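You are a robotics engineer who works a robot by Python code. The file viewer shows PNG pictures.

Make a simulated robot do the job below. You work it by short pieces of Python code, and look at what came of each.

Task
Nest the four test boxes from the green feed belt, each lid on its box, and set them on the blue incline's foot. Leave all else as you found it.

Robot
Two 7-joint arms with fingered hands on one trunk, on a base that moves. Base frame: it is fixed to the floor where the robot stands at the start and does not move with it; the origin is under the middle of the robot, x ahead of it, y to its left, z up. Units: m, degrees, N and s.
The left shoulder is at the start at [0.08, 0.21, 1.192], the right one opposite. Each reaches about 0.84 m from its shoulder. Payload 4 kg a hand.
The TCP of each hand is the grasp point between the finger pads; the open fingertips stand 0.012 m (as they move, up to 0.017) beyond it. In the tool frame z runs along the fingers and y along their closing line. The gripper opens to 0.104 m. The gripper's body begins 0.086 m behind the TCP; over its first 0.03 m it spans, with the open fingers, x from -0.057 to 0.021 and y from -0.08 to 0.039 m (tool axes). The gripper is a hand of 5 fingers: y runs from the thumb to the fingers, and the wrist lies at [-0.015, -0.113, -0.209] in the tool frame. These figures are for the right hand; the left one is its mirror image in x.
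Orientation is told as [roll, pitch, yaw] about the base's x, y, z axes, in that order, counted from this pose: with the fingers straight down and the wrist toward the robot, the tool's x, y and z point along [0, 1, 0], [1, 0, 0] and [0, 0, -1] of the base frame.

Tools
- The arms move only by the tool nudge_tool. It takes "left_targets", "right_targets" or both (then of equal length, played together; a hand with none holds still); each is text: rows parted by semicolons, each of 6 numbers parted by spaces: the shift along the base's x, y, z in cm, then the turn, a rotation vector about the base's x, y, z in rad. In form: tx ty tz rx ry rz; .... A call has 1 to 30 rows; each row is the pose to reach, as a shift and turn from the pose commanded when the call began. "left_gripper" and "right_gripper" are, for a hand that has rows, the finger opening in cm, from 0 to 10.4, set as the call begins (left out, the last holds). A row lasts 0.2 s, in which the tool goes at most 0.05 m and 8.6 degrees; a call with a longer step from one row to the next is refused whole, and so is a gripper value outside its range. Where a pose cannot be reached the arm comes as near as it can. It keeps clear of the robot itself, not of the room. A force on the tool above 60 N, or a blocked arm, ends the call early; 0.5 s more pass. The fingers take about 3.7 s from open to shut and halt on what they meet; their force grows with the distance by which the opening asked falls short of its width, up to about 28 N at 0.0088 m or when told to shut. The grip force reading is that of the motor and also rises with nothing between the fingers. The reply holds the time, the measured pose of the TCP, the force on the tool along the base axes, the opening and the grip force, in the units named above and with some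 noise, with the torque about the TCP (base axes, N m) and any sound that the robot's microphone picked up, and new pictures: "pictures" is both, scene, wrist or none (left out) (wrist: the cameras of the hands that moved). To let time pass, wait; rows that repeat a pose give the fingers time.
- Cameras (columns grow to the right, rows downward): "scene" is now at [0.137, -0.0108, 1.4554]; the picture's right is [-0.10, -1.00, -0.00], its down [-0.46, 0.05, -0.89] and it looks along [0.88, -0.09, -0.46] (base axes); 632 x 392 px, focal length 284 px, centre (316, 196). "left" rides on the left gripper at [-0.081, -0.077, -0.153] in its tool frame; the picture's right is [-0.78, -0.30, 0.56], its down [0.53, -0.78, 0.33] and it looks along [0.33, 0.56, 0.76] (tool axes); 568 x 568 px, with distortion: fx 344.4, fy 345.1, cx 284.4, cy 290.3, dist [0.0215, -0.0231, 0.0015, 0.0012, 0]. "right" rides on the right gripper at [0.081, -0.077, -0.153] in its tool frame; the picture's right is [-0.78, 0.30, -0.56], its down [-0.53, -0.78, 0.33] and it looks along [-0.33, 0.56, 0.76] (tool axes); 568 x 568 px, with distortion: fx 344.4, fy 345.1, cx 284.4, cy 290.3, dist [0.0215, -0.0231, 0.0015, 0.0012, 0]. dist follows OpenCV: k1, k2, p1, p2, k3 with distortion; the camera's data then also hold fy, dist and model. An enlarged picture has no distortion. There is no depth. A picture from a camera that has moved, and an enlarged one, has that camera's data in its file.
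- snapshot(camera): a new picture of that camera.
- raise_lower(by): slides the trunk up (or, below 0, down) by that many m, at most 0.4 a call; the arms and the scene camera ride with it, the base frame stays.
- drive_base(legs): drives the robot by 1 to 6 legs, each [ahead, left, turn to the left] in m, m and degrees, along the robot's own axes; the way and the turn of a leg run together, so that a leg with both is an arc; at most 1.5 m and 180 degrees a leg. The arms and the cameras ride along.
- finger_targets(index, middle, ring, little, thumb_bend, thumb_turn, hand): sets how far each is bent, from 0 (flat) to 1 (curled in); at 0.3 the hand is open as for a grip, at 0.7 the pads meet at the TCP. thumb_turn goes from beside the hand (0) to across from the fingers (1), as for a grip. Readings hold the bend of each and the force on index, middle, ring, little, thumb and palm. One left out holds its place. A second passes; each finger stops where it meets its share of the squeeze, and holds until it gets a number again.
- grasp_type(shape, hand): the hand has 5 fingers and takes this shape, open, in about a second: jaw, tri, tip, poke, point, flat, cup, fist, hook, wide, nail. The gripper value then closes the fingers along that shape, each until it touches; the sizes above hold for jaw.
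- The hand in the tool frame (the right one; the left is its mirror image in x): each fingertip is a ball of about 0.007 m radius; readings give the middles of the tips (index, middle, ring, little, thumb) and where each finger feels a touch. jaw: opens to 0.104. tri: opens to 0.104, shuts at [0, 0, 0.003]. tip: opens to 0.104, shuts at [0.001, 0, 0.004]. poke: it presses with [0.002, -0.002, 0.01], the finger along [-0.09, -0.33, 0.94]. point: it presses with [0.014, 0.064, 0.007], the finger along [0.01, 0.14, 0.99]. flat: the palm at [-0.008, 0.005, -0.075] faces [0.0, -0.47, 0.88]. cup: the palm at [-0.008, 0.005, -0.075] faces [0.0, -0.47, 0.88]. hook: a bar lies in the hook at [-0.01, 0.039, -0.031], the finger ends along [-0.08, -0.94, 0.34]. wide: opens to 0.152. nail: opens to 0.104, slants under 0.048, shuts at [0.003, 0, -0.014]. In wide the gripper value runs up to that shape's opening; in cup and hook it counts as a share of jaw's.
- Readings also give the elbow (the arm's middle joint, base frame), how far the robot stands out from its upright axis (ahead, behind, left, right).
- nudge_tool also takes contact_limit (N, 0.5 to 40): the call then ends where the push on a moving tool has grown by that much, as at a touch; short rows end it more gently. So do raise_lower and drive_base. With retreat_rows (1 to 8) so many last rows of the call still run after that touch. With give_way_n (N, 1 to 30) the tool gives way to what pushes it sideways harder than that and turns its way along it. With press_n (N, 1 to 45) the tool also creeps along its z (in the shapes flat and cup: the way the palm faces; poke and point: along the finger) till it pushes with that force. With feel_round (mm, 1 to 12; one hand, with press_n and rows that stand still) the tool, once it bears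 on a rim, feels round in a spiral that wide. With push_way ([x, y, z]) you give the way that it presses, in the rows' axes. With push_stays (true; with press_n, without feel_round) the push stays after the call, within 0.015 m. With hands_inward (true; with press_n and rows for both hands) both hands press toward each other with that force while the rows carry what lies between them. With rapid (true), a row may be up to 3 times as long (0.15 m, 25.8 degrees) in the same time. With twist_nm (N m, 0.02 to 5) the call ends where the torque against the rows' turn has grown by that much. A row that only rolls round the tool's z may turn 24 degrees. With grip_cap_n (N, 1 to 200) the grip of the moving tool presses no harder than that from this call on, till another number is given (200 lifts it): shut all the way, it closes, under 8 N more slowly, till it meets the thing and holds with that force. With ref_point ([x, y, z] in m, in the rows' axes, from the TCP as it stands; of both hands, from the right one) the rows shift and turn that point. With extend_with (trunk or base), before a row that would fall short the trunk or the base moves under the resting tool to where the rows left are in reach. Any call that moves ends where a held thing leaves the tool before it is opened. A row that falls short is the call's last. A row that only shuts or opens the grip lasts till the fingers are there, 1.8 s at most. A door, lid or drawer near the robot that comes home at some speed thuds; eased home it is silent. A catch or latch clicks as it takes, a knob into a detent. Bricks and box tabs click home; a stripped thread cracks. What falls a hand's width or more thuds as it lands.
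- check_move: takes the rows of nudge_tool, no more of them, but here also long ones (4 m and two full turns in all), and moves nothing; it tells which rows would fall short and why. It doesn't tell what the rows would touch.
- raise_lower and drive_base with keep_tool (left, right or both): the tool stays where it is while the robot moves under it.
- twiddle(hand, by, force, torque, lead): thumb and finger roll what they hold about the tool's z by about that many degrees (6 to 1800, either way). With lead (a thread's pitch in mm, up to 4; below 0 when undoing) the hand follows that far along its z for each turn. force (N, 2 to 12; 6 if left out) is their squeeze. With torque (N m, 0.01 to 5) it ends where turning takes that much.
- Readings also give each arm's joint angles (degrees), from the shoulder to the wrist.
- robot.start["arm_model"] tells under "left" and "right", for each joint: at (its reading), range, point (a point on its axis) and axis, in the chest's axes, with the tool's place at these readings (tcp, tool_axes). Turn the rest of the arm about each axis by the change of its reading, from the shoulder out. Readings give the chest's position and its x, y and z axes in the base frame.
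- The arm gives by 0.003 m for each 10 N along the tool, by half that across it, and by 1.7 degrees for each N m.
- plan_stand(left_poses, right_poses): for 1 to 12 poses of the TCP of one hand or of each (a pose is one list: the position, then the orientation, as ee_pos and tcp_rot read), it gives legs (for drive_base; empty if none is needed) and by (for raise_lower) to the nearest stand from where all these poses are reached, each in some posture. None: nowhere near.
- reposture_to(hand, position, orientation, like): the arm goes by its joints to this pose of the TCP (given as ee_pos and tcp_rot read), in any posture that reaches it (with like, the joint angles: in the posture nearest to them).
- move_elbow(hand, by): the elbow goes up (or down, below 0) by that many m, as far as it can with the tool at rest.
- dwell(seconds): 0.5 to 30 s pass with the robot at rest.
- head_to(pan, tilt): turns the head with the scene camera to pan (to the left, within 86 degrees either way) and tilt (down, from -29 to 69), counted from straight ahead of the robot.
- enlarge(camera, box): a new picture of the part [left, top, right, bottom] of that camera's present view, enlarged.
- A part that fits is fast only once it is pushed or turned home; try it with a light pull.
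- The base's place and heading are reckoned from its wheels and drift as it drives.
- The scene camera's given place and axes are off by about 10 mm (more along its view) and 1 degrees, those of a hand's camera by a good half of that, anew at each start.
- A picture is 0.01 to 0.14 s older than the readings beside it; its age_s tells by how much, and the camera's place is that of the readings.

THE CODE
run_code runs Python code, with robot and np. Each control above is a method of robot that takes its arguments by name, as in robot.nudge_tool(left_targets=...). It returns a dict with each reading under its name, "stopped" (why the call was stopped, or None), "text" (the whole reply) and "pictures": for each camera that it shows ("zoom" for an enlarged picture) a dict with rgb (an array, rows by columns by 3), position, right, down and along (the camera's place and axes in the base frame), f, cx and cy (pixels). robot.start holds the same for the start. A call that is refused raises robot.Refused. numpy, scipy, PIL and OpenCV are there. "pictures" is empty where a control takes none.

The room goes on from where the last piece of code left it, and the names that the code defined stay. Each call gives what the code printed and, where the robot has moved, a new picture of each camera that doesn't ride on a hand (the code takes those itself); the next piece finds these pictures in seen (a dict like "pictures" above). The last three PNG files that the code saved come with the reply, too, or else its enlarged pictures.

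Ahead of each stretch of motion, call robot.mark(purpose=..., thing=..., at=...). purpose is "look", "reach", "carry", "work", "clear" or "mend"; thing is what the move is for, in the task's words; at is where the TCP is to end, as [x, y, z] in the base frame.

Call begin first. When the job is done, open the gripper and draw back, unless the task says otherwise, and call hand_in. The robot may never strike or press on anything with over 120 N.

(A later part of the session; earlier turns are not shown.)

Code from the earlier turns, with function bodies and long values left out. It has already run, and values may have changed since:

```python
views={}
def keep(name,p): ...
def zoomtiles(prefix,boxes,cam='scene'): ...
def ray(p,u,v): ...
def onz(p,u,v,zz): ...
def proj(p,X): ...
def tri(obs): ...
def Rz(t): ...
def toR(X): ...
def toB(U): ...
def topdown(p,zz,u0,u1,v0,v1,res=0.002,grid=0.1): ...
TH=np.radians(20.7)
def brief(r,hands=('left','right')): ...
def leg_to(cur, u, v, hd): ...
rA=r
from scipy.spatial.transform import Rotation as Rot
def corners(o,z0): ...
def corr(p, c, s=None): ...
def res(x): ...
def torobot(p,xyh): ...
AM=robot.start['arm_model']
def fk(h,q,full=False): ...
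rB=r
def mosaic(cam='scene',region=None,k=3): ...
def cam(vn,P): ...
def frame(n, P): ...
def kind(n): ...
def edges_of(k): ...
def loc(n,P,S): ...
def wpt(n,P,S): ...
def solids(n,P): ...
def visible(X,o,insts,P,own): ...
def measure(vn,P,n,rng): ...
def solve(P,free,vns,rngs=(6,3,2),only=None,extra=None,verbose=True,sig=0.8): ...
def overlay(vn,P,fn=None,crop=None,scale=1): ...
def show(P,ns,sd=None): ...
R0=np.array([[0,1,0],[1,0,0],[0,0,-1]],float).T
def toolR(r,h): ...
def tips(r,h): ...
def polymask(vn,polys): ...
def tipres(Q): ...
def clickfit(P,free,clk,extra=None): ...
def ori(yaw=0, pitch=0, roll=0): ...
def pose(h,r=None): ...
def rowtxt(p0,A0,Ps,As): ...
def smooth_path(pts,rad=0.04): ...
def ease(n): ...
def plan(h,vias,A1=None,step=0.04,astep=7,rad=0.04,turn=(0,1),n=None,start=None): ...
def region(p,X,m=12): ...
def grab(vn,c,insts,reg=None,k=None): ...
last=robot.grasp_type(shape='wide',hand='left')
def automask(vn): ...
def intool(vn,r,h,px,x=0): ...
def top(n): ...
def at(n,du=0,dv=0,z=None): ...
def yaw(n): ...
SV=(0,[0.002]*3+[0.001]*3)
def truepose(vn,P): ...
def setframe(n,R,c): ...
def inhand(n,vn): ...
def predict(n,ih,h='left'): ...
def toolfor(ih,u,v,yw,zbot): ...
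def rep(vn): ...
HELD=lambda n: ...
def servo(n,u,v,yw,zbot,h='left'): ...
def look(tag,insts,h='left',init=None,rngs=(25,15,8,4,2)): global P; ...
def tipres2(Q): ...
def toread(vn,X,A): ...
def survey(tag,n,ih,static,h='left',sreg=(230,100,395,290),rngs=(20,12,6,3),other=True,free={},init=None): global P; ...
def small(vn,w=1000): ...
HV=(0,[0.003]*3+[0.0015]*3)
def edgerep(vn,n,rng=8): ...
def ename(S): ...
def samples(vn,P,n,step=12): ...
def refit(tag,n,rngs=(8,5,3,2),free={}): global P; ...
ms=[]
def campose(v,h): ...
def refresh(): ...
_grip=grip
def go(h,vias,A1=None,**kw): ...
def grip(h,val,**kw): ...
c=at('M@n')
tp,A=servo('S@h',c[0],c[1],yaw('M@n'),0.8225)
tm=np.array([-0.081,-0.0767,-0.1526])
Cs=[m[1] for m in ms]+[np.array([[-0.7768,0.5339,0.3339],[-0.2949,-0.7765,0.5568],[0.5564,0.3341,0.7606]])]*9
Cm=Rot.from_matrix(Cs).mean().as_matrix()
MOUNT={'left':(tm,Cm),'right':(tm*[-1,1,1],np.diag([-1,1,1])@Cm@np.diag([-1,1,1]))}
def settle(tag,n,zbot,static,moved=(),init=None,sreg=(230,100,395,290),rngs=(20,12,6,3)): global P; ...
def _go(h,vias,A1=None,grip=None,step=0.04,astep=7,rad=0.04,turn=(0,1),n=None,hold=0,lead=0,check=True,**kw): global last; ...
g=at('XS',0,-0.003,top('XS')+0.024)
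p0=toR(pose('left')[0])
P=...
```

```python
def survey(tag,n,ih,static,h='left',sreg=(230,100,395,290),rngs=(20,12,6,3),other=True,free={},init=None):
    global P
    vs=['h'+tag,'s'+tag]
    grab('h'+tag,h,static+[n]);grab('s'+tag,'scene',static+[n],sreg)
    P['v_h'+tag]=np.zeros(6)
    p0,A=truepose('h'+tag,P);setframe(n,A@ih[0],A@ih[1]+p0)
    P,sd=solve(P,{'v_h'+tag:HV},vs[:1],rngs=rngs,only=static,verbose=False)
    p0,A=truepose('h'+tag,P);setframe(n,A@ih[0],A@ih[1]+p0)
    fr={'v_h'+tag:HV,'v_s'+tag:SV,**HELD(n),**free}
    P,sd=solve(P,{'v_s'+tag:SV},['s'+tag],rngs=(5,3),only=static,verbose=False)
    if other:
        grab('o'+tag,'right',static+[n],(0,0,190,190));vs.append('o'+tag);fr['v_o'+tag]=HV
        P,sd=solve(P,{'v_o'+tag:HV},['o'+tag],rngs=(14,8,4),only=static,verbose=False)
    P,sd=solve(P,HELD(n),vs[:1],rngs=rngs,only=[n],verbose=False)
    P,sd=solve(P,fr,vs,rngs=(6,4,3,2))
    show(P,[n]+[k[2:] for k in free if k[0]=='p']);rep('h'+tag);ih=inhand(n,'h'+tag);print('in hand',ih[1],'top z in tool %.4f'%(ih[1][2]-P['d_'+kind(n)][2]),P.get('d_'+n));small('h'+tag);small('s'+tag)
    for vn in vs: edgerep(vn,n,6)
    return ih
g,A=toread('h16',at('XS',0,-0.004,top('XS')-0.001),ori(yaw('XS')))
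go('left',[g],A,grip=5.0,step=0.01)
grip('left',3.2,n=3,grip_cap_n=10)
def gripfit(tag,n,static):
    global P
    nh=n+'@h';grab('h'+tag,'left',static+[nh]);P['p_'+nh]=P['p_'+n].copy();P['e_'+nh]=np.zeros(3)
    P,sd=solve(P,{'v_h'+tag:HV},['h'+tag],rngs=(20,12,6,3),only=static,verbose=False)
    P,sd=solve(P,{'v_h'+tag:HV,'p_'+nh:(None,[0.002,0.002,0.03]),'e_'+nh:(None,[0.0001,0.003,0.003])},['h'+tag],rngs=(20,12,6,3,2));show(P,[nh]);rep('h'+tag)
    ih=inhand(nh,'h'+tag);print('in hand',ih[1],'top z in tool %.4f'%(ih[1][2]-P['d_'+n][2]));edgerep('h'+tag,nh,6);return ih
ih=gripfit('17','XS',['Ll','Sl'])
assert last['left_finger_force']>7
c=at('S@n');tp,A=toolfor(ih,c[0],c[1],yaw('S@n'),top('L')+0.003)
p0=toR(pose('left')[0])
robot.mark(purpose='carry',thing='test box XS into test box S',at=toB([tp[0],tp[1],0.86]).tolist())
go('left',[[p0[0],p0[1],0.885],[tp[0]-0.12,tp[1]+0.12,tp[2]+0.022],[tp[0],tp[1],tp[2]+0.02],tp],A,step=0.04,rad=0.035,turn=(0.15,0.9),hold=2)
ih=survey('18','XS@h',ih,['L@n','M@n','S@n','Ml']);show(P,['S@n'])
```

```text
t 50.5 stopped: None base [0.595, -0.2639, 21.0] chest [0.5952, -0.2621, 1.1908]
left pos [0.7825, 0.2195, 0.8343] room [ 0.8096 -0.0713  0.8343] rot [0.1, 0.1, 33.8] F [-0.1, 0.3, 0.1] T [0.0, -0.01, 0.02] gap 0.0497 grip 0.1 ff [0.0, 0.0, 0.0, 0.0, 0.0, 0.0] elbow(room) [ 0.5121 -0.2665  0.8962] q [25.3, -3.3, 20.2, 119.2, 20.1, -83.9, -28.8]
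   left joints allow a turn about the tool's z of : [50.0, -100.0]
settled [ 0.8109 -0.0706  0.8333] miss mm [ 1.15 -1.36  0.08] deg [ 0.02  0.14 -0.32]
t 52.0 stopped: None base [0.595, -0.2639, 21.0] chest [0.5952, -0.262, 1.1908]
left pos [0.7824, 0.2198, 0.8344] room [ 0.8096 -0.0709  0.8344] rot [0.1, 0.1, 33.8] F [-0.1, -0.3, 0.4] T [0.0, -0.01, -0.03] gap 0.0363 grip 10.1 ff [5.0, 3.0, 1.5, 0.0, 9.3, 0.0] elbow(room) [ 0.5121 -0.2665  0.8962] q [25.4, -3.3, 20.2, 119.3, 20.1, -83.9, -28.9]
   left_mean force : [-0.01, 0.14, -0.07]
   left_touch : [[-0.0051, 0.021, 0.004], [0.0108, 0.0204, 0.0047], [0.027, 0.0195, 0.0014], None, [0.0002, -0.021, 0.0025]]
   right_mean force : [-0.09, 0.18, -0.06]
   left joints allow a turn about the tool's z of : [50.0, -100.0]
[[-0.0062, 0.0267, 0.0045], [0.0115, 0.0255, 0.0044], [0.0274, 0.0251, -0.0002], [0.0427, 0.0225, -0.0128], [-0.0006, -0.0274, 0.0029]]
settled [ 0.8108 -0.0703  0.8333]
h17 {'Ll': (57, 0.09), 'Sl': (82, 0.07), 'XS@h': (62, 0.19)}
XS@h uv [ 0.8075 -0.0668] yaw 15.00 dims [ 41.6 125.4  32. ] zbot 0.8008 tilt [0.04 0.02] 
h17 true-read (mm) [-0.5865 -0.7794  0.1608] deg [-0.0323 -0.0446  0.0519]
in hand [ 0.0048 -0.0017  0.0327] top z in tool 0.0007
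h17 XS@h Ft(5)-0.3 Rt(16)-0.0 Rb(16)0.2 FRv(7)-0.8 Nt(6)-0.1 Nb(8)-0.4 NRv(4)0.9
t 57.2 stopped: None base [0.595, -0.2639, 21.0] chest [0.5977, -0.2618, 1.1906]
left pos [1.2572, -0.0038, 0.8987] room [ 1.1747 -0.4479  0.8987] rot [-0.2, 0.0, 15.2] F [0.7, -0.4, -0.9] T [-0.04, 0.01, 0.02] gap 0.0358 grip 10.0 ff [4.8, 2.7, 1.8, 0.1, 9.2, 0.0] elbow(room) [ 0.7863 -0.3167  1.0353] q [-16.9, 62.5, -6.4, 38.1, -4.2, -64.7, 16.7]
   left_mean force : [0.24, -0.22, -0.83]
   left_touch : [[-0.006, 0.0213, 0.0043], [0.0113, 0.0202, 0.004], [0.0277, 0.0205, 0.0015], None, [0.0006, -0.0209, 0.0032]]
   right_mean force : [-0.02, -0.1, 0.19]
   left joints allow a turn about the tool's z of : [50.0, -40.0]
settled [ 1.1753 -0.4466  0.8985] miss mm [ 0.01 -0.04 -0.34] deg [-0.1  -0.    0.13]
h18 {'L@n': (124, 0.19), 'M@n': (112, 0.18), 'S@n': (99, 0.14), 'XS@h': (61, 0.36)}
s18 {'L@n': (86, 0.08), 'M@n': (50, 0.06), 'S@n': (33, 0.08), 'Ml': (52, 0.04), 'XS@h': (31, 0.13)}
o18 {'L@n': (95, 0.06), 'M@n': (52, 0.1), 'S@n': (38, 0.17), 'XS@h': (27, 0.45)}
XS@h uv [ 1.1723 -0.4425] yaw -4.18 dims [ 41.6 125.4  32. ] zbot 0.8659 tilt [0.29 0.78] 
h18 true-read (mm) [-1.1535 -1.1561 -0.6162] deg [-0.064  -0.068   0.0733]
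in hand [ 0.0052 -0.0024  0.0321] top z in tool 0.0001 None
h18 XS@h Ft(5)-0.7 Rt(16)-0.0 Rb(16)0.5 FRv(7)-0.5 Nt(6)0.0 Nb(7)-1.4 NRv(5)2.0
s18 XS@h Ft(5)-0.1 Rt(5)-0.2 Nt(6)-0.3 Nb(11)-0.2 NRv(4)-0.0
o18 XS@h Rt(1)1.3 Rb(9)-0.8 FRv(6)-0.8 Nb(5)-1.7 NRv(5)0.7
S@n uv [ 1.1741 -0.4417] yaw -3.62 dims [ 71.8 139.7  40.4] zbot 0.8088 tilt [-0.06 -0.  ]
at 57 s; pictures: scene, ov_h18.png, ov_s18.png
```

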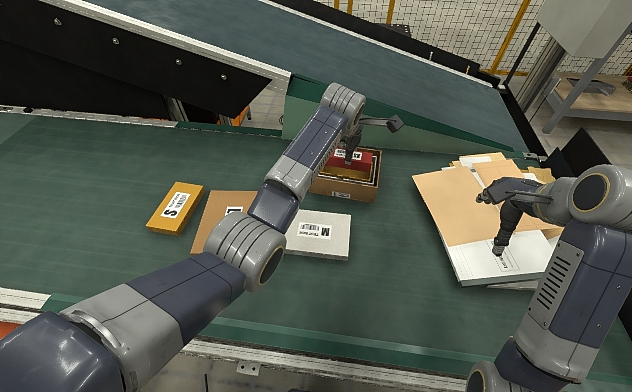

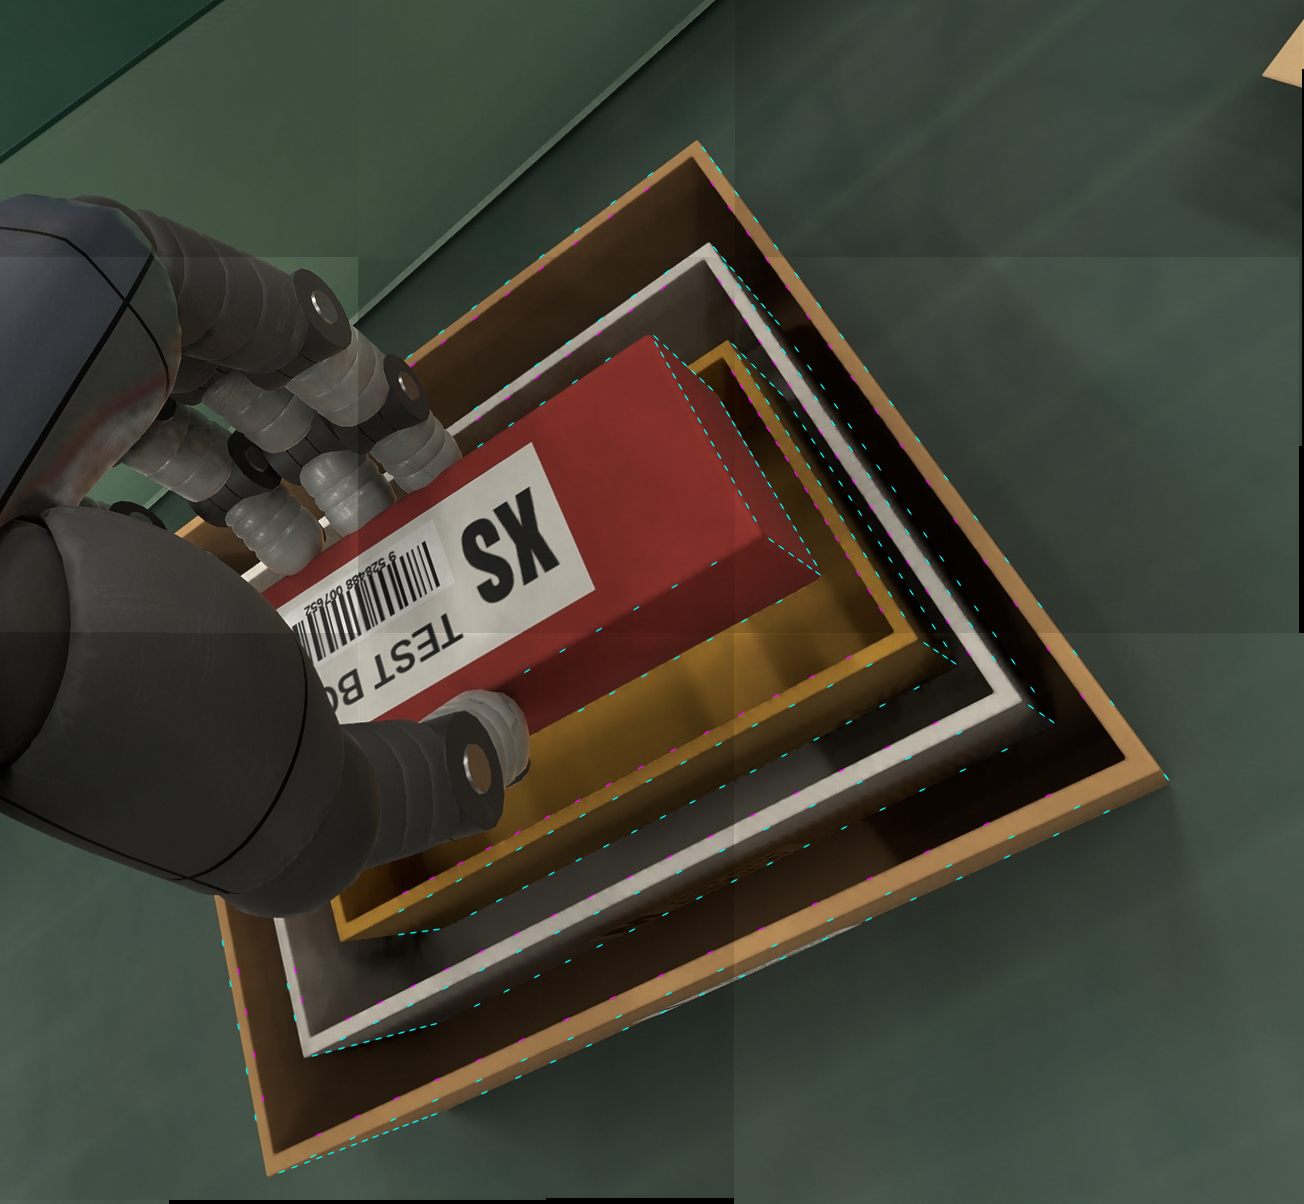

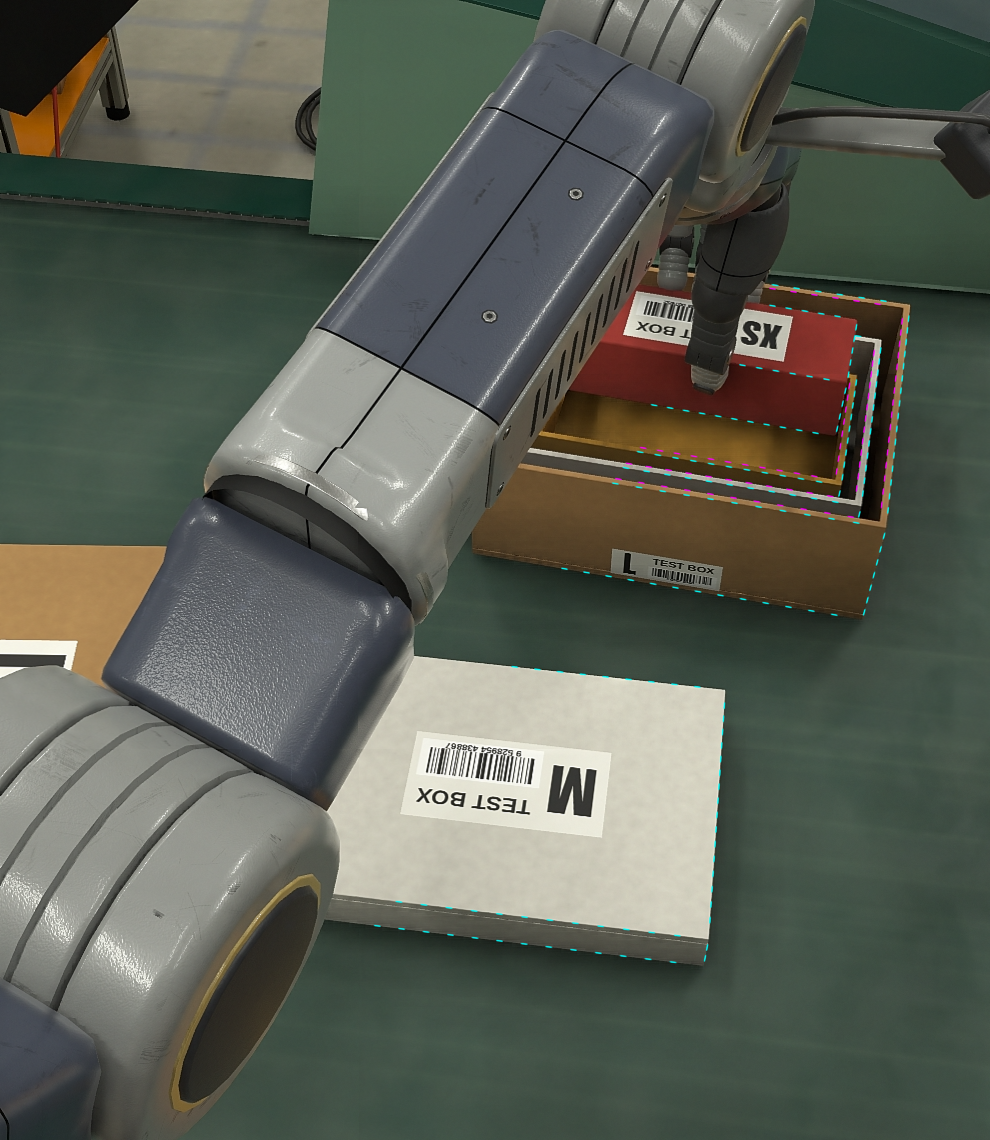

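```python
c=at('S@n');tp,A=servo('XS@h',c[0],c[1],yaw('S@n'),0.8278)
go('left',[tp+[0,0,0.027],tp],A,step=0.008,turn=(0,0.3),rad=0.004,contact_limit=4,hold=1)
ih=survey('19','XS@h',ih,['L@n','M@n','S@n','Ml'])
ok=last['stopped'] is None and np.abs(P['p_XS@h'][:2]-c[:2]).max()<0.002
if ok:
    robot.mark(purpose='clear',thing='test box XS',at=list(last['left_ee_pos']))
    grip('left',4.45,n=2)
    P['p_XS@n']=P['p_XS@h'].copy()
    settle('20','XS@n',0.8128,['L@n','M@n','S@n','Ml'],moved=['M@n','S@n'])
```

```text
t 59.2 stopped: None base [0.595, -0.2639, 21.0] chest [0.5978, -0.2618, 1.1906]
left pos [1.2598, -0.0016, 0.8615] room [ 1.1779 -0.4468  0.8615] rot [-0.3, -0.9, 15.9] F [-0.6, -0.3, -1.4] T [-0.01, 0.0, -0.01] gap 0.0358 grip 9.9 ff [4.8, 2.6, 1.9, 0.0, 9.3, 0.0] elbow(room) [ 0.7811 -0.316   1.0235] q [-16.9, 59.9, -6.7, 35.5, -5.1, -58.6, 18.2]
   left_touch : [[-0.0054, 0.021, 0.0037], [0.0107, 0.0201, 0.0037], [0.0264, 0.02, 0.0009], None, [-0.0006, -0.0215, 0.0026]]
   left joints allow a turn about the tool's z of : [50.0, -40.0]
settled [ 1.177  -0.4464  0.8608] miss mm [ 0.24 -0.81  0.27] deg [ 0.02 -0.18  0.02]
h19 {'L@n': (112, 0.18), 'M@n': (125, 0.14), 'S@n': (101, 0.12), 'XS@h': (55, 0.3)}
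s19 {'L@n': (74, 0.07), 'M@n': (55, 0.07), 'S@n': (38, 0.08), 'Ml': (49, 0.04), 'XS@h': (19, 0.38)}
o19 {'L@n': (95, 0.06), 'M@n': (54, 0.09), 'S@n': (44, 0.16), 'XS@h': (23, 0.25)}
XS@h uv [ 1.1752 -0.4407] yaw -3.82 dims [ 41.6 125.4  32. ] zbot 0.8303 tilt [ 1.18 -0.82] 
h19 true-read (mm) [-0.5641 -0.0623  0.5426] deg [-0.0399 -0.1257 -0.037 ]
in hand [ 0.0059 -0.0022  0.031 ] top z in tool -0.0010 None
h19 XS@h Ft(5)-1.2 Rt(16)0.1 Rb(15)-0.8 FRv(7)1.6 Nt(6)-0.1 Nb(7)-0.4 NRv(2)1.7
s19 XS@h Ft(5)1.4 Rt(5)0.1 Nt(6)-0.3 NRv(3)0.9
o19 XS@h Ft(3)-0.5 Rt(9)-0.1 FRv(4)0.2 Nt(5)0.3 NRv(2)2.3
t 60.4 stopped: None base [0.595, -0.2639, 21.0] chest [0.5976, -0.2619, 1.1906]
left pos [1.2573, -0.0023, 0.8617] room [ 1.1753 -0.4466  0.8617] rot [-0.3, -0.9, 15.9] F [0.8, -0.7, -0.5] T [-0.03, 0.03, 0.03] gap 0.0437 grip 0.1 ff [0.1, 0.0, 0.1, 0.0, 0.0, 0.0] elbow(room) [ 0.7807 -0.3138  1.0253] q [-16.9, 59.7, -6.7, 35.9, -5.1, -58.7, 18.2]
   left_mean force : [-0.26, 0.15, -0.52]
   right_mean force : [-0.12, 0.0, 0.02]
   left joints allow a turn about the tool's z of : [50.0, -40.0]
[[-0.006, 0.03, 0.0043], [0.0112, 0.0301, 0.0038], [0.0276, 0.0287, 0.0001], [0.0431, 0.0308, -0.0122], [0.0006, -0.0304, 0.0027]]
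settled [ 1.1761 -0.4456  0.861 ]
h20 {'L@n': (114, 0.16), 'M@n': (124, 0.11), 'S@n': (97, 0.06), 'XS@n': (42, 0.16)}
s20 {'L@n': (76, 0.07), 'M@n': (57, 0.06), 'S@n': (45, 0.06), 'Ml': (50, 0.03), 'XS@n': (19, 0.34)}
o20 {'L@n': (95, 0.09), 'M@n': (54, 0.12), 'S@n': (52, 0.18), 'XS@n': (14, 0.13)}
XS@n uv [ 1.1733 -0.4435] yaw -3.39 dims [ 41.6 125.4  32. ] zbot 0.8132 tilt [ 0.23 -0.12] 
M@n uv [ 1.1747 -0.4406] yaw -3.20 dims [107.6 159.7  51.3] zbot 0.8050 tilt [-0.07 -0.09] 
S@n uv [ 1.1741 -0.4416] yaw -3.61 dims [ 71.8 139.7  40.4] zbot 0.8088 tilt [-0.06 -0.  ] 
h20 true-read (mm) [-0.3778 -0.8707  0.5488] deg [ 0.0173 -0.0646 -0.0051]
h20 XS@n Ft(13)-0.1 Rt(16)0.1 FRv(1)-0.7 Nt(7)0.1 Nb(6)-0.5
s20 XS@n Ft(6)-0.1 Rt(5)-0.4 Nt(7)-0.4 NRv(1)5.7
o20 XS@n Ft(6)-0.0 Nt(8)0.1
at 60 s; pictures: scene, ov_h19.png, ov_s19.png, ov_h20.png
```

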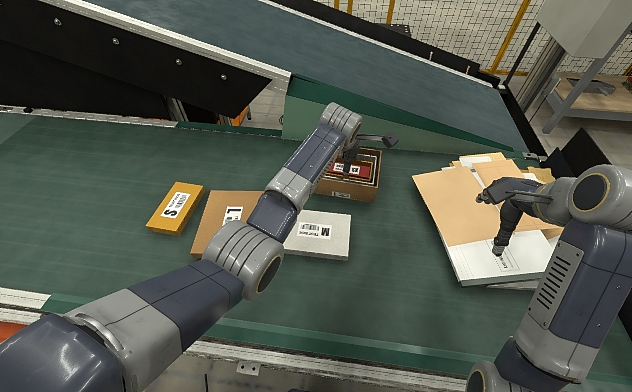

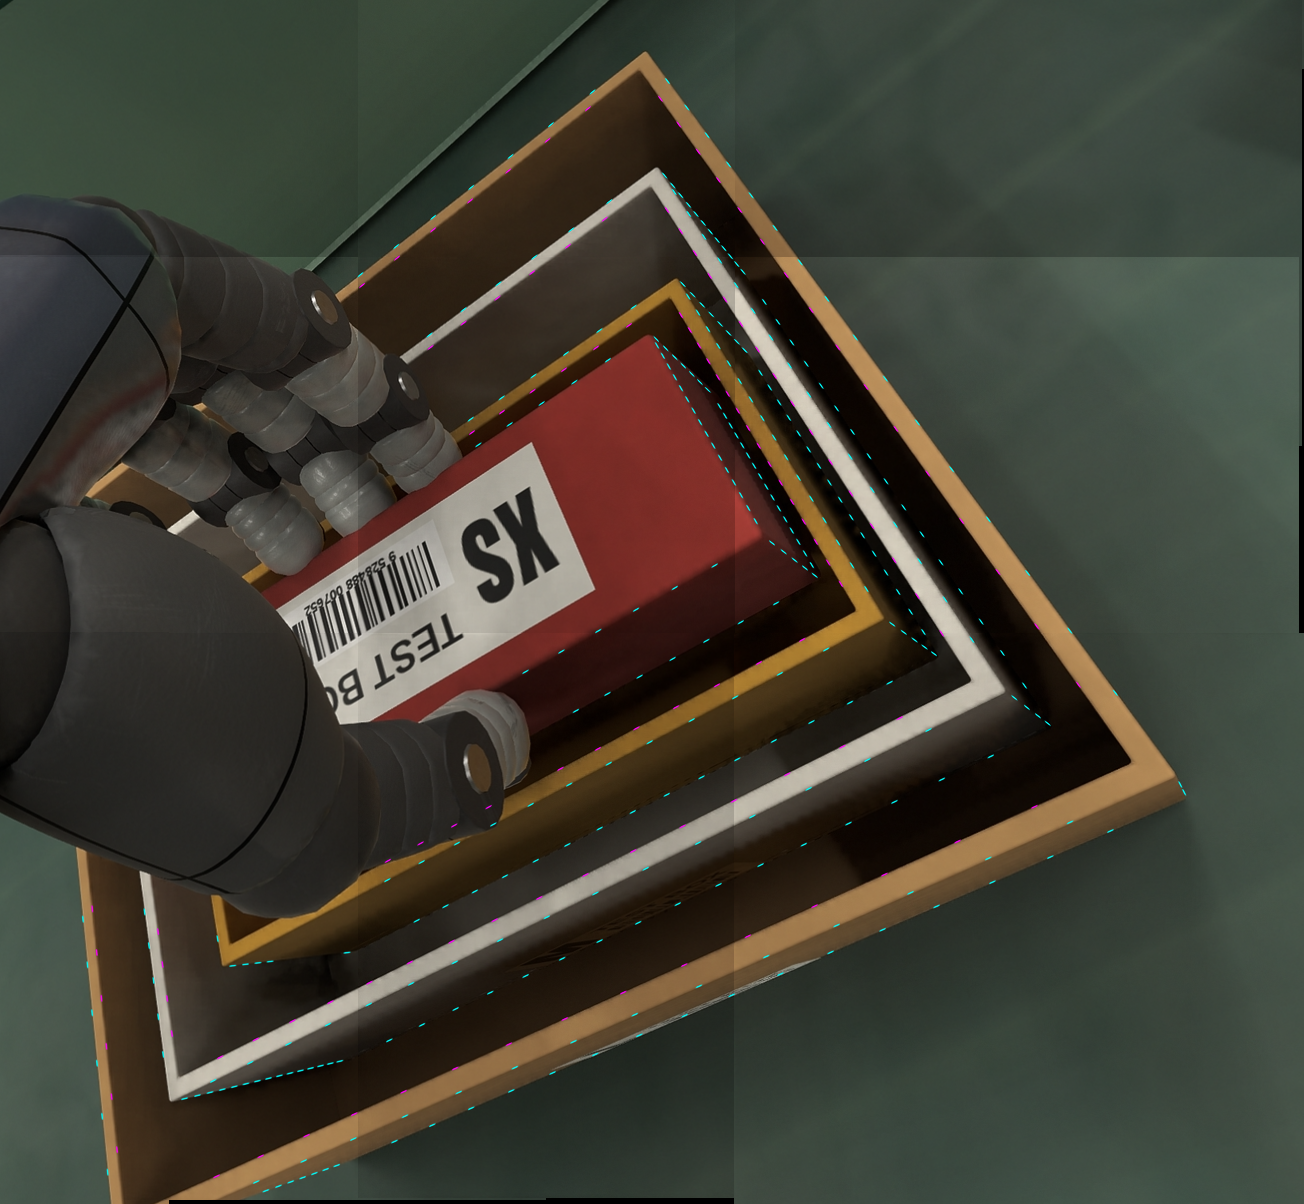

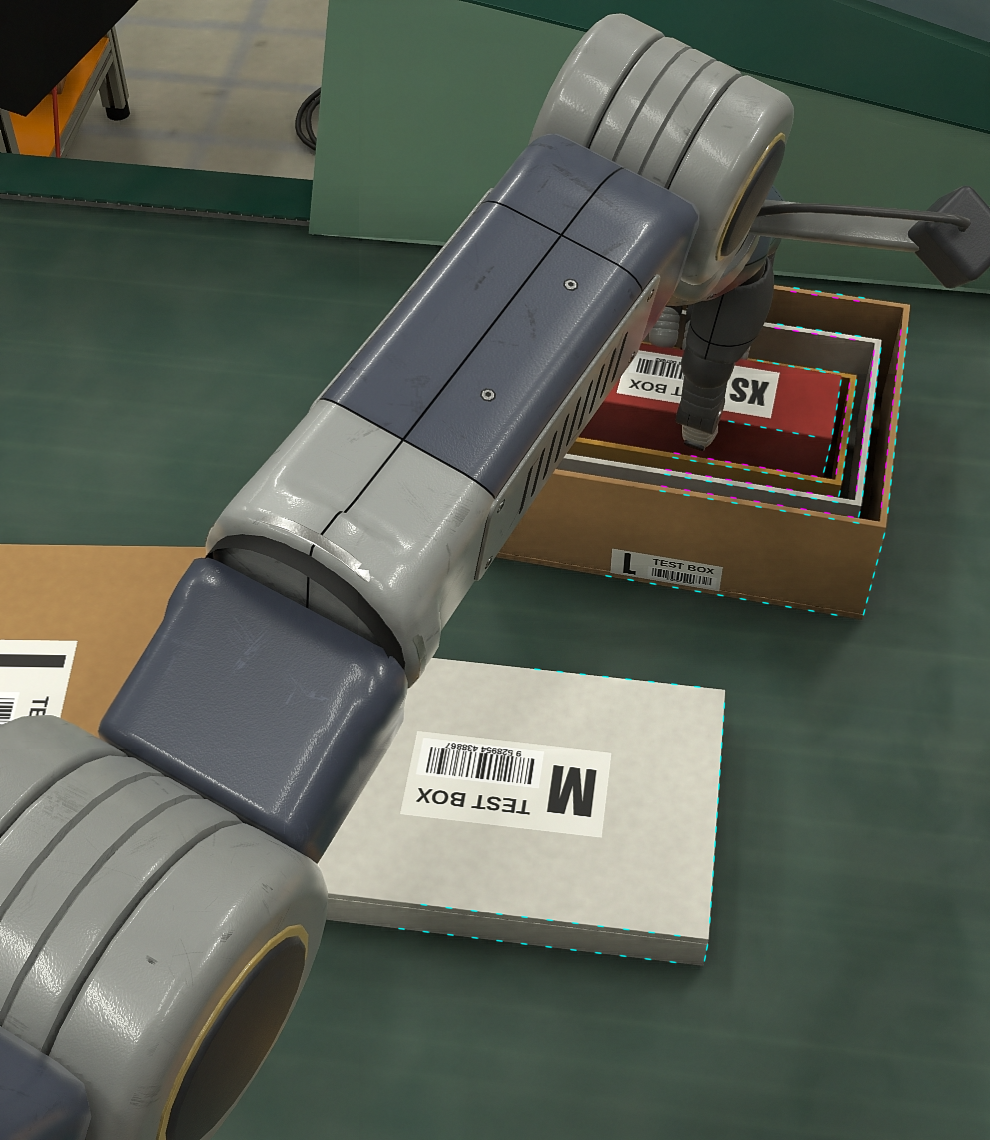

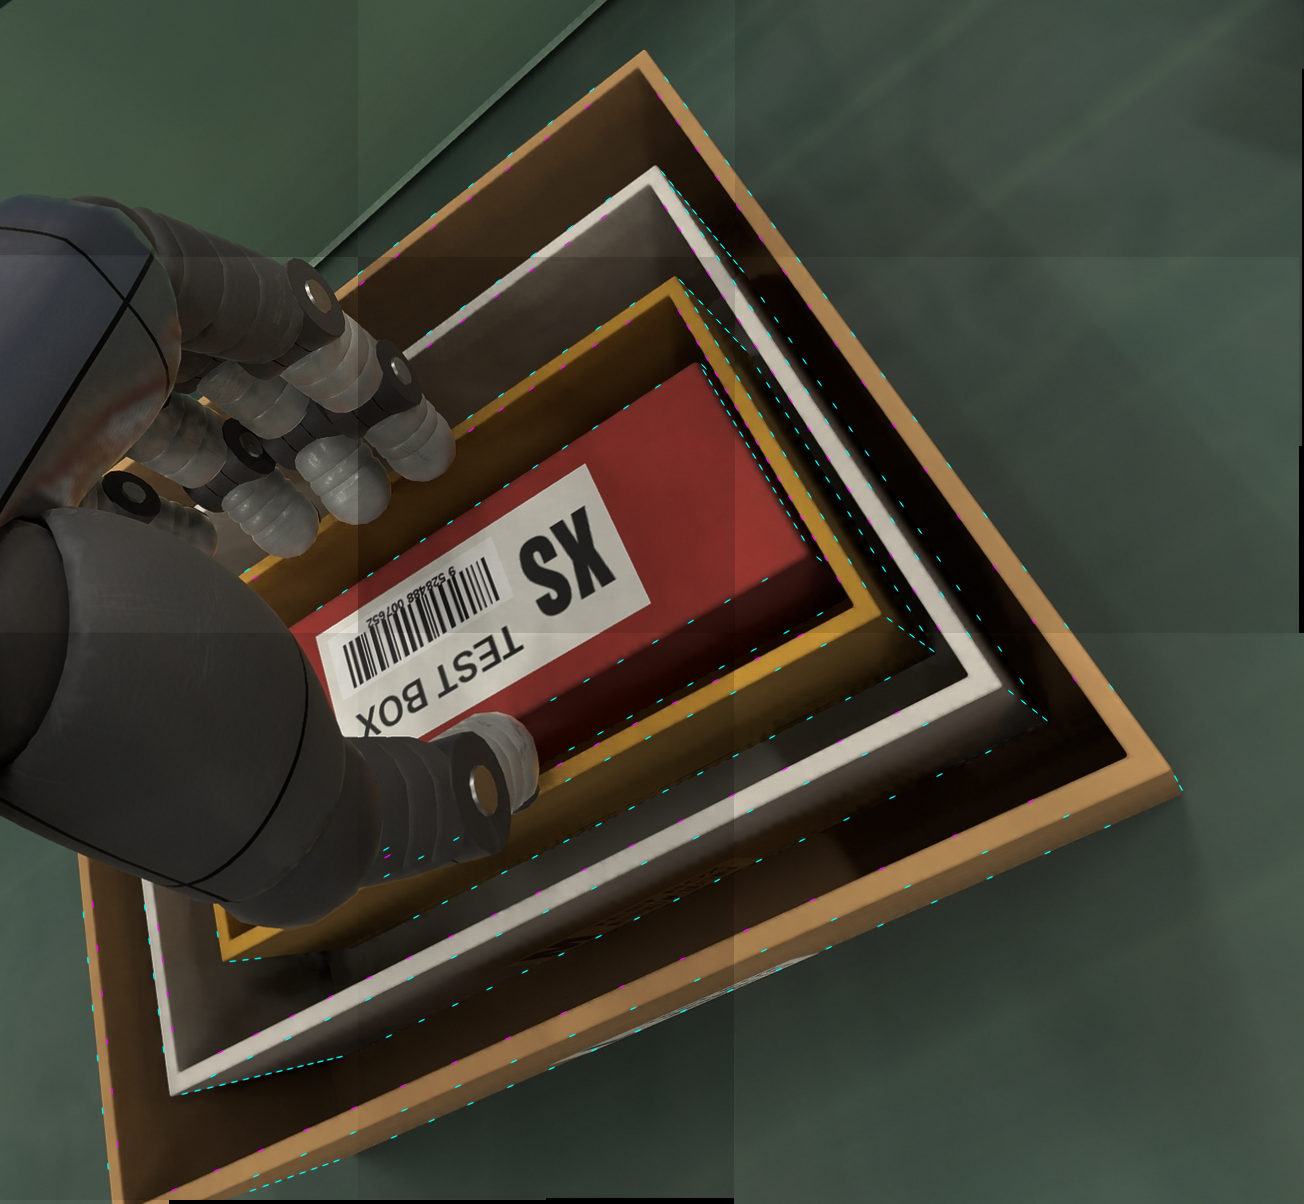

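```python
def chest(r=None,dz=0,base=None):
    r=r or last
    if base is not None: return toB([base[0],base[1],base[3]]),Rz(TH+np.radians(base[2]))
    return np.array(r['chest position'])+[0,0,dz],np.array(r['chest axes']).T
def ik(h,p,A,q0,ch,it=60):
    c,C=ch;pt=C.T@(p-c);At=C.T@A;q=np.array(q0,float);rg=np.array(AM[h]['range'])
    for i in range(it):
        Pp,Aa,pts,axs=fk(h,q,True);e=np.r_[pt-Pp,0.3*Rot.from_matrix(At@Aa.T).as_rotvec()]
        if np.linalg.norm(e)<2e-4: break
        J=np.r_[np.cross(axs,Pp-pts).T,0.3*axs.T]
        for k in range(2):
            dq=J.T@np.linalg.solve(J@J.T+1e-4*np.eye(6),e)
            lim=((q<=rg[:,0]+3.01)&(dq<0))|((q>=rg[:,1]-3.01)&(dq>0));J[:,lim]=0
        dq=np.degrees(dq);q=np.clip(q+dq*min(1,8/np.abs(dq).max()),rg[:,0]+3,rg[:,1]-3)
    return q,np.linalg.norm(e),toR(pts@C.T+c)
def sim(h,Ps,As,q0=None,ch=None,every=4):
    q=last[h+'_joint angles'] if q0 is None else q0;ch=ch or chest()
    for i,(p,A) in enumerate(zip(Ps,As)):
        q,e,pts=ik(h,p,A,q,ch)
        if every and (i%every==0 or i==len(Ps)-1): print(h,i,'err %.4f'%e,q.round(0),'elbow',pts[3].round(3),'wrist',pts[5].round(3))
    return q
p0=toR(pose('left')[0])
for yw in (-90,90):
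    g=at('Sl',0,0,top('Sl')+0.024)
    txt,Ps,As=plan('left',[p0+[0,0,0.05],[g[0],g[1]-0.03,0.90],g],ori(yaw('Sl')+yw),turn=(0.07,0.92),rad=0.03)
    print(yw,len(Ps),robot.check_move(left_targets=txt)['text'][:300]);sim('left',Ps,As)
```

```text
-90 19 every row is in reach
left fingertips at the last pose, as now bent (base frame): [[0.942, 0.299, 0.842], [0.958, 0.305, 0.842], [0.973, 0.311, 0.846], [0.989, 0.314, 0.858], [0.928, 0.359, 0.844]]
left 0 err 0.0000 [-17.  60.  -7.  36.  -5. -59.  18.] elbow [ 0.784 -0.314  1.024] wrist [ 1.061 -0.42   1.073]
left 4 err 0.0000 [ -9.  54.  -4.  55.   8. -72.  -6.] elbow [ 0.772 -0.277  0.998] wrist [ 1.042 -0.335  1.117]
left 8 err 0.0002 [  9.  49.  -0.  64.  30. -89. -49.] elbow [ 0.753 -0.209  0.979] wrist [ 1.018 -0.164  1.114]
left 12 err 0.0001 [  26.   56.   -1.   50.   40. -108.  -87.] elbow [ 0.755 -0.138  1.007] wrist [ 1.009 -0.015  1.111]
left 16 err 0.0001 [  38.   69.  -18.   21.   49. -108. -119.] elbow [ 0.753 -0.072  1.063] wrist [1.012 0.081 1.072]
left 18 err 0.0000 [  37.   71.  -19.   13.   48. -104. -123.] elbow [ 0.758 -0.071  1.074] wrist [1.012 0.091 1.056]
90 21 every row is in reach
left fingertips at the last pose, as now bent (base frame): [[0.934, 0.36, 0.842], [0.918, 0.354, 0.842], [0.903, 0.348, 0.846], [0.887, 0.345, 0.858], [0.948, 0.3, 0.844]]
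left 0 err 0.0000 [-17.  60.  -7.  36.  -5. -59.  18.] elbow [ 0.784 -0.314  1.024] wrist [ 1.061 -0.42   1.072]
left 4 err 0.0000 [-14.  56.  -6.  52. -10. -73.  25.] elbow [ 0.774 -0.301  1.007] wrist [ 1.038 -0.396  1.117]
left 8 err 0.0000 [ -9.  45.  -4.  71. -22. -88.  40.] elbow [ 0.741 -0.273  0.966] wrist [ 0.995 -0.332  1.115]
left 12 err 0.0000 [ -2.  40.  -0.  79. -32. -97.  50.] elbow [ 0.722 -0.25   0.949] wrist [ 0.975 -0.258  1.112]
left 16 err 0.0000 [   7.   40.    5.   77.  -40. -101.   60.] elbow [ 0.72  -0.226  0.948] wrist [ 0.971 -0.167  1.103]
left 20 err 0.0000 [ 10.  38.   7.  71. -39. -94.  64.] elbow [ 0.709 -0.218  0.942] wrist [ 0.975 -0.135  1.056]
at 60 s; pictures: scene
```

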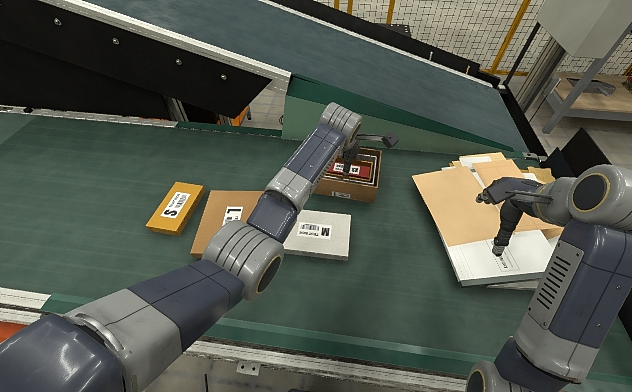

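```python
g=at('Sl',0.004,0,top('Sl')+0.024)
robot.mark(purpose='reach',thing='lid of test box S',at=toB(at('Sl')).tolist())
go('left',[p0+[0,0,0.012]],None,n=1,check=False) if False else None
txt,Ps,As=plan('left',[p0+[0,0,0.05],[g[0],g[1]-0.03,0.90],g],ori(yaw('Sl')+90),turn=(0.07,0.92),rad=0.03,astep=8)
print(txt.split('; ')[:5])
# skip the slowest first rows so that the tips are above the rims as the fingers open
rows=txt.split('; ')[2:];rows.append(rows[-1])
last=robot.nudge_tool(left_targets='; '.join(rows),left_gripper=9.6);brief(last,['left']);refresh()
look('21',['Sl']);print(last['left_fingertips'])
grab('s21','scene',['L@n','M@n','S@n','XS@n','Ml','Ll','Sl'],(120,100,395,290))
P,sd=solve(P,{'v_s21':SV,**{'p_'+m:(None,[0.001,0.001,0.005]) for m in ('M@n','S@n','XS@n')}},['s21'],rngs=(5,3,2));show(P,['L@n','M@n','S@n','XS@n']);small('s21')
```

```text
['0.0000 0.0000 0.5409 -0.0000 0.0000 0.0000', '-0.0040 0.0040 2.1180 -0.0000 0.0000 0.0000', '-0.6291 0.6256 4.3524 -0.0003 0.0003 0.0333', '-2.7954 2.7801 4.8993 -0.0012 0.0012 0.1489', '-5.3507 5.3213 4.8073 -0.0023 0.0023 0.2800']
t 65.0 stopped: None base [0.595, -0.2639, 21.0] chest [0.5964, -0.2624, 1.191]
left pos [0.9422, 0.3298, 0.8465] room [ 0.998  -0.0245  0.8465] rot [0.1, 0.1, 108.8] F [-0.7, -0.4, 0.2] T [0.0, 0.02, 0.01] gap 0.097 grip 0.0 ff [0.0, 0.0, 0.0, 0.0, 0.0, 0.0] elbow(room) [ 0.7087 -0.2215  0.9425] q [9.0, 38.5, 7.7, 70.1, -39.8, -93.7, 64.3]
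   left joints allow a turn about the tool's z of : [180.0, -70.0]
h21 {'Sl': (69, 0.07)}
h21 true-read (mm) [-2.5298 -0.1685  0.6909] deg [0.0339 0.0334 0.08  ]
[[-0.006, 0.0509, 0.0058], [0.0104, 0.0541, 0.004], [0.0275, 0.0554, 0.0012], [0.0431, 0.0537, -0.0176], [-0.0002, -0.0555, 0.0026]]
s21 {'L@n': (158, 0.05), 'M@n': (117, 0.05), 'S@n': (100, 0.04), 'XS@n': (44, 0.23), 'Ml': (84, 0.05), 'Ll': (70, 0.09)}
L@n uv [ 1.1761 -0.4413] yaw -3.14 dims [143.8 179.7  62.3] zbot 0.8009 tilt [0. 0.] 
M@n uv [ 1.1746 -0.4406] yaw -3.21 dims [107.6 159.7  51.3] zbot 0.8050 tilt [-0.07 -0.09] 
S@n uv [ 1.1741 -0.4416] yaw -3.62 dims [ 71.8 139.7  40.4] zbot 0.8088 tilt [-0.06 -0.  ] 
XS@n uv [ 1.1732 -0.4433] yaw -3.29 dims [ 41.6 125.4  32. ] zbot 0.8132 tilt [ 0.23 -0.12]
at 65 s; pictures: scene, ov_h21.png, ov_s21.png
```

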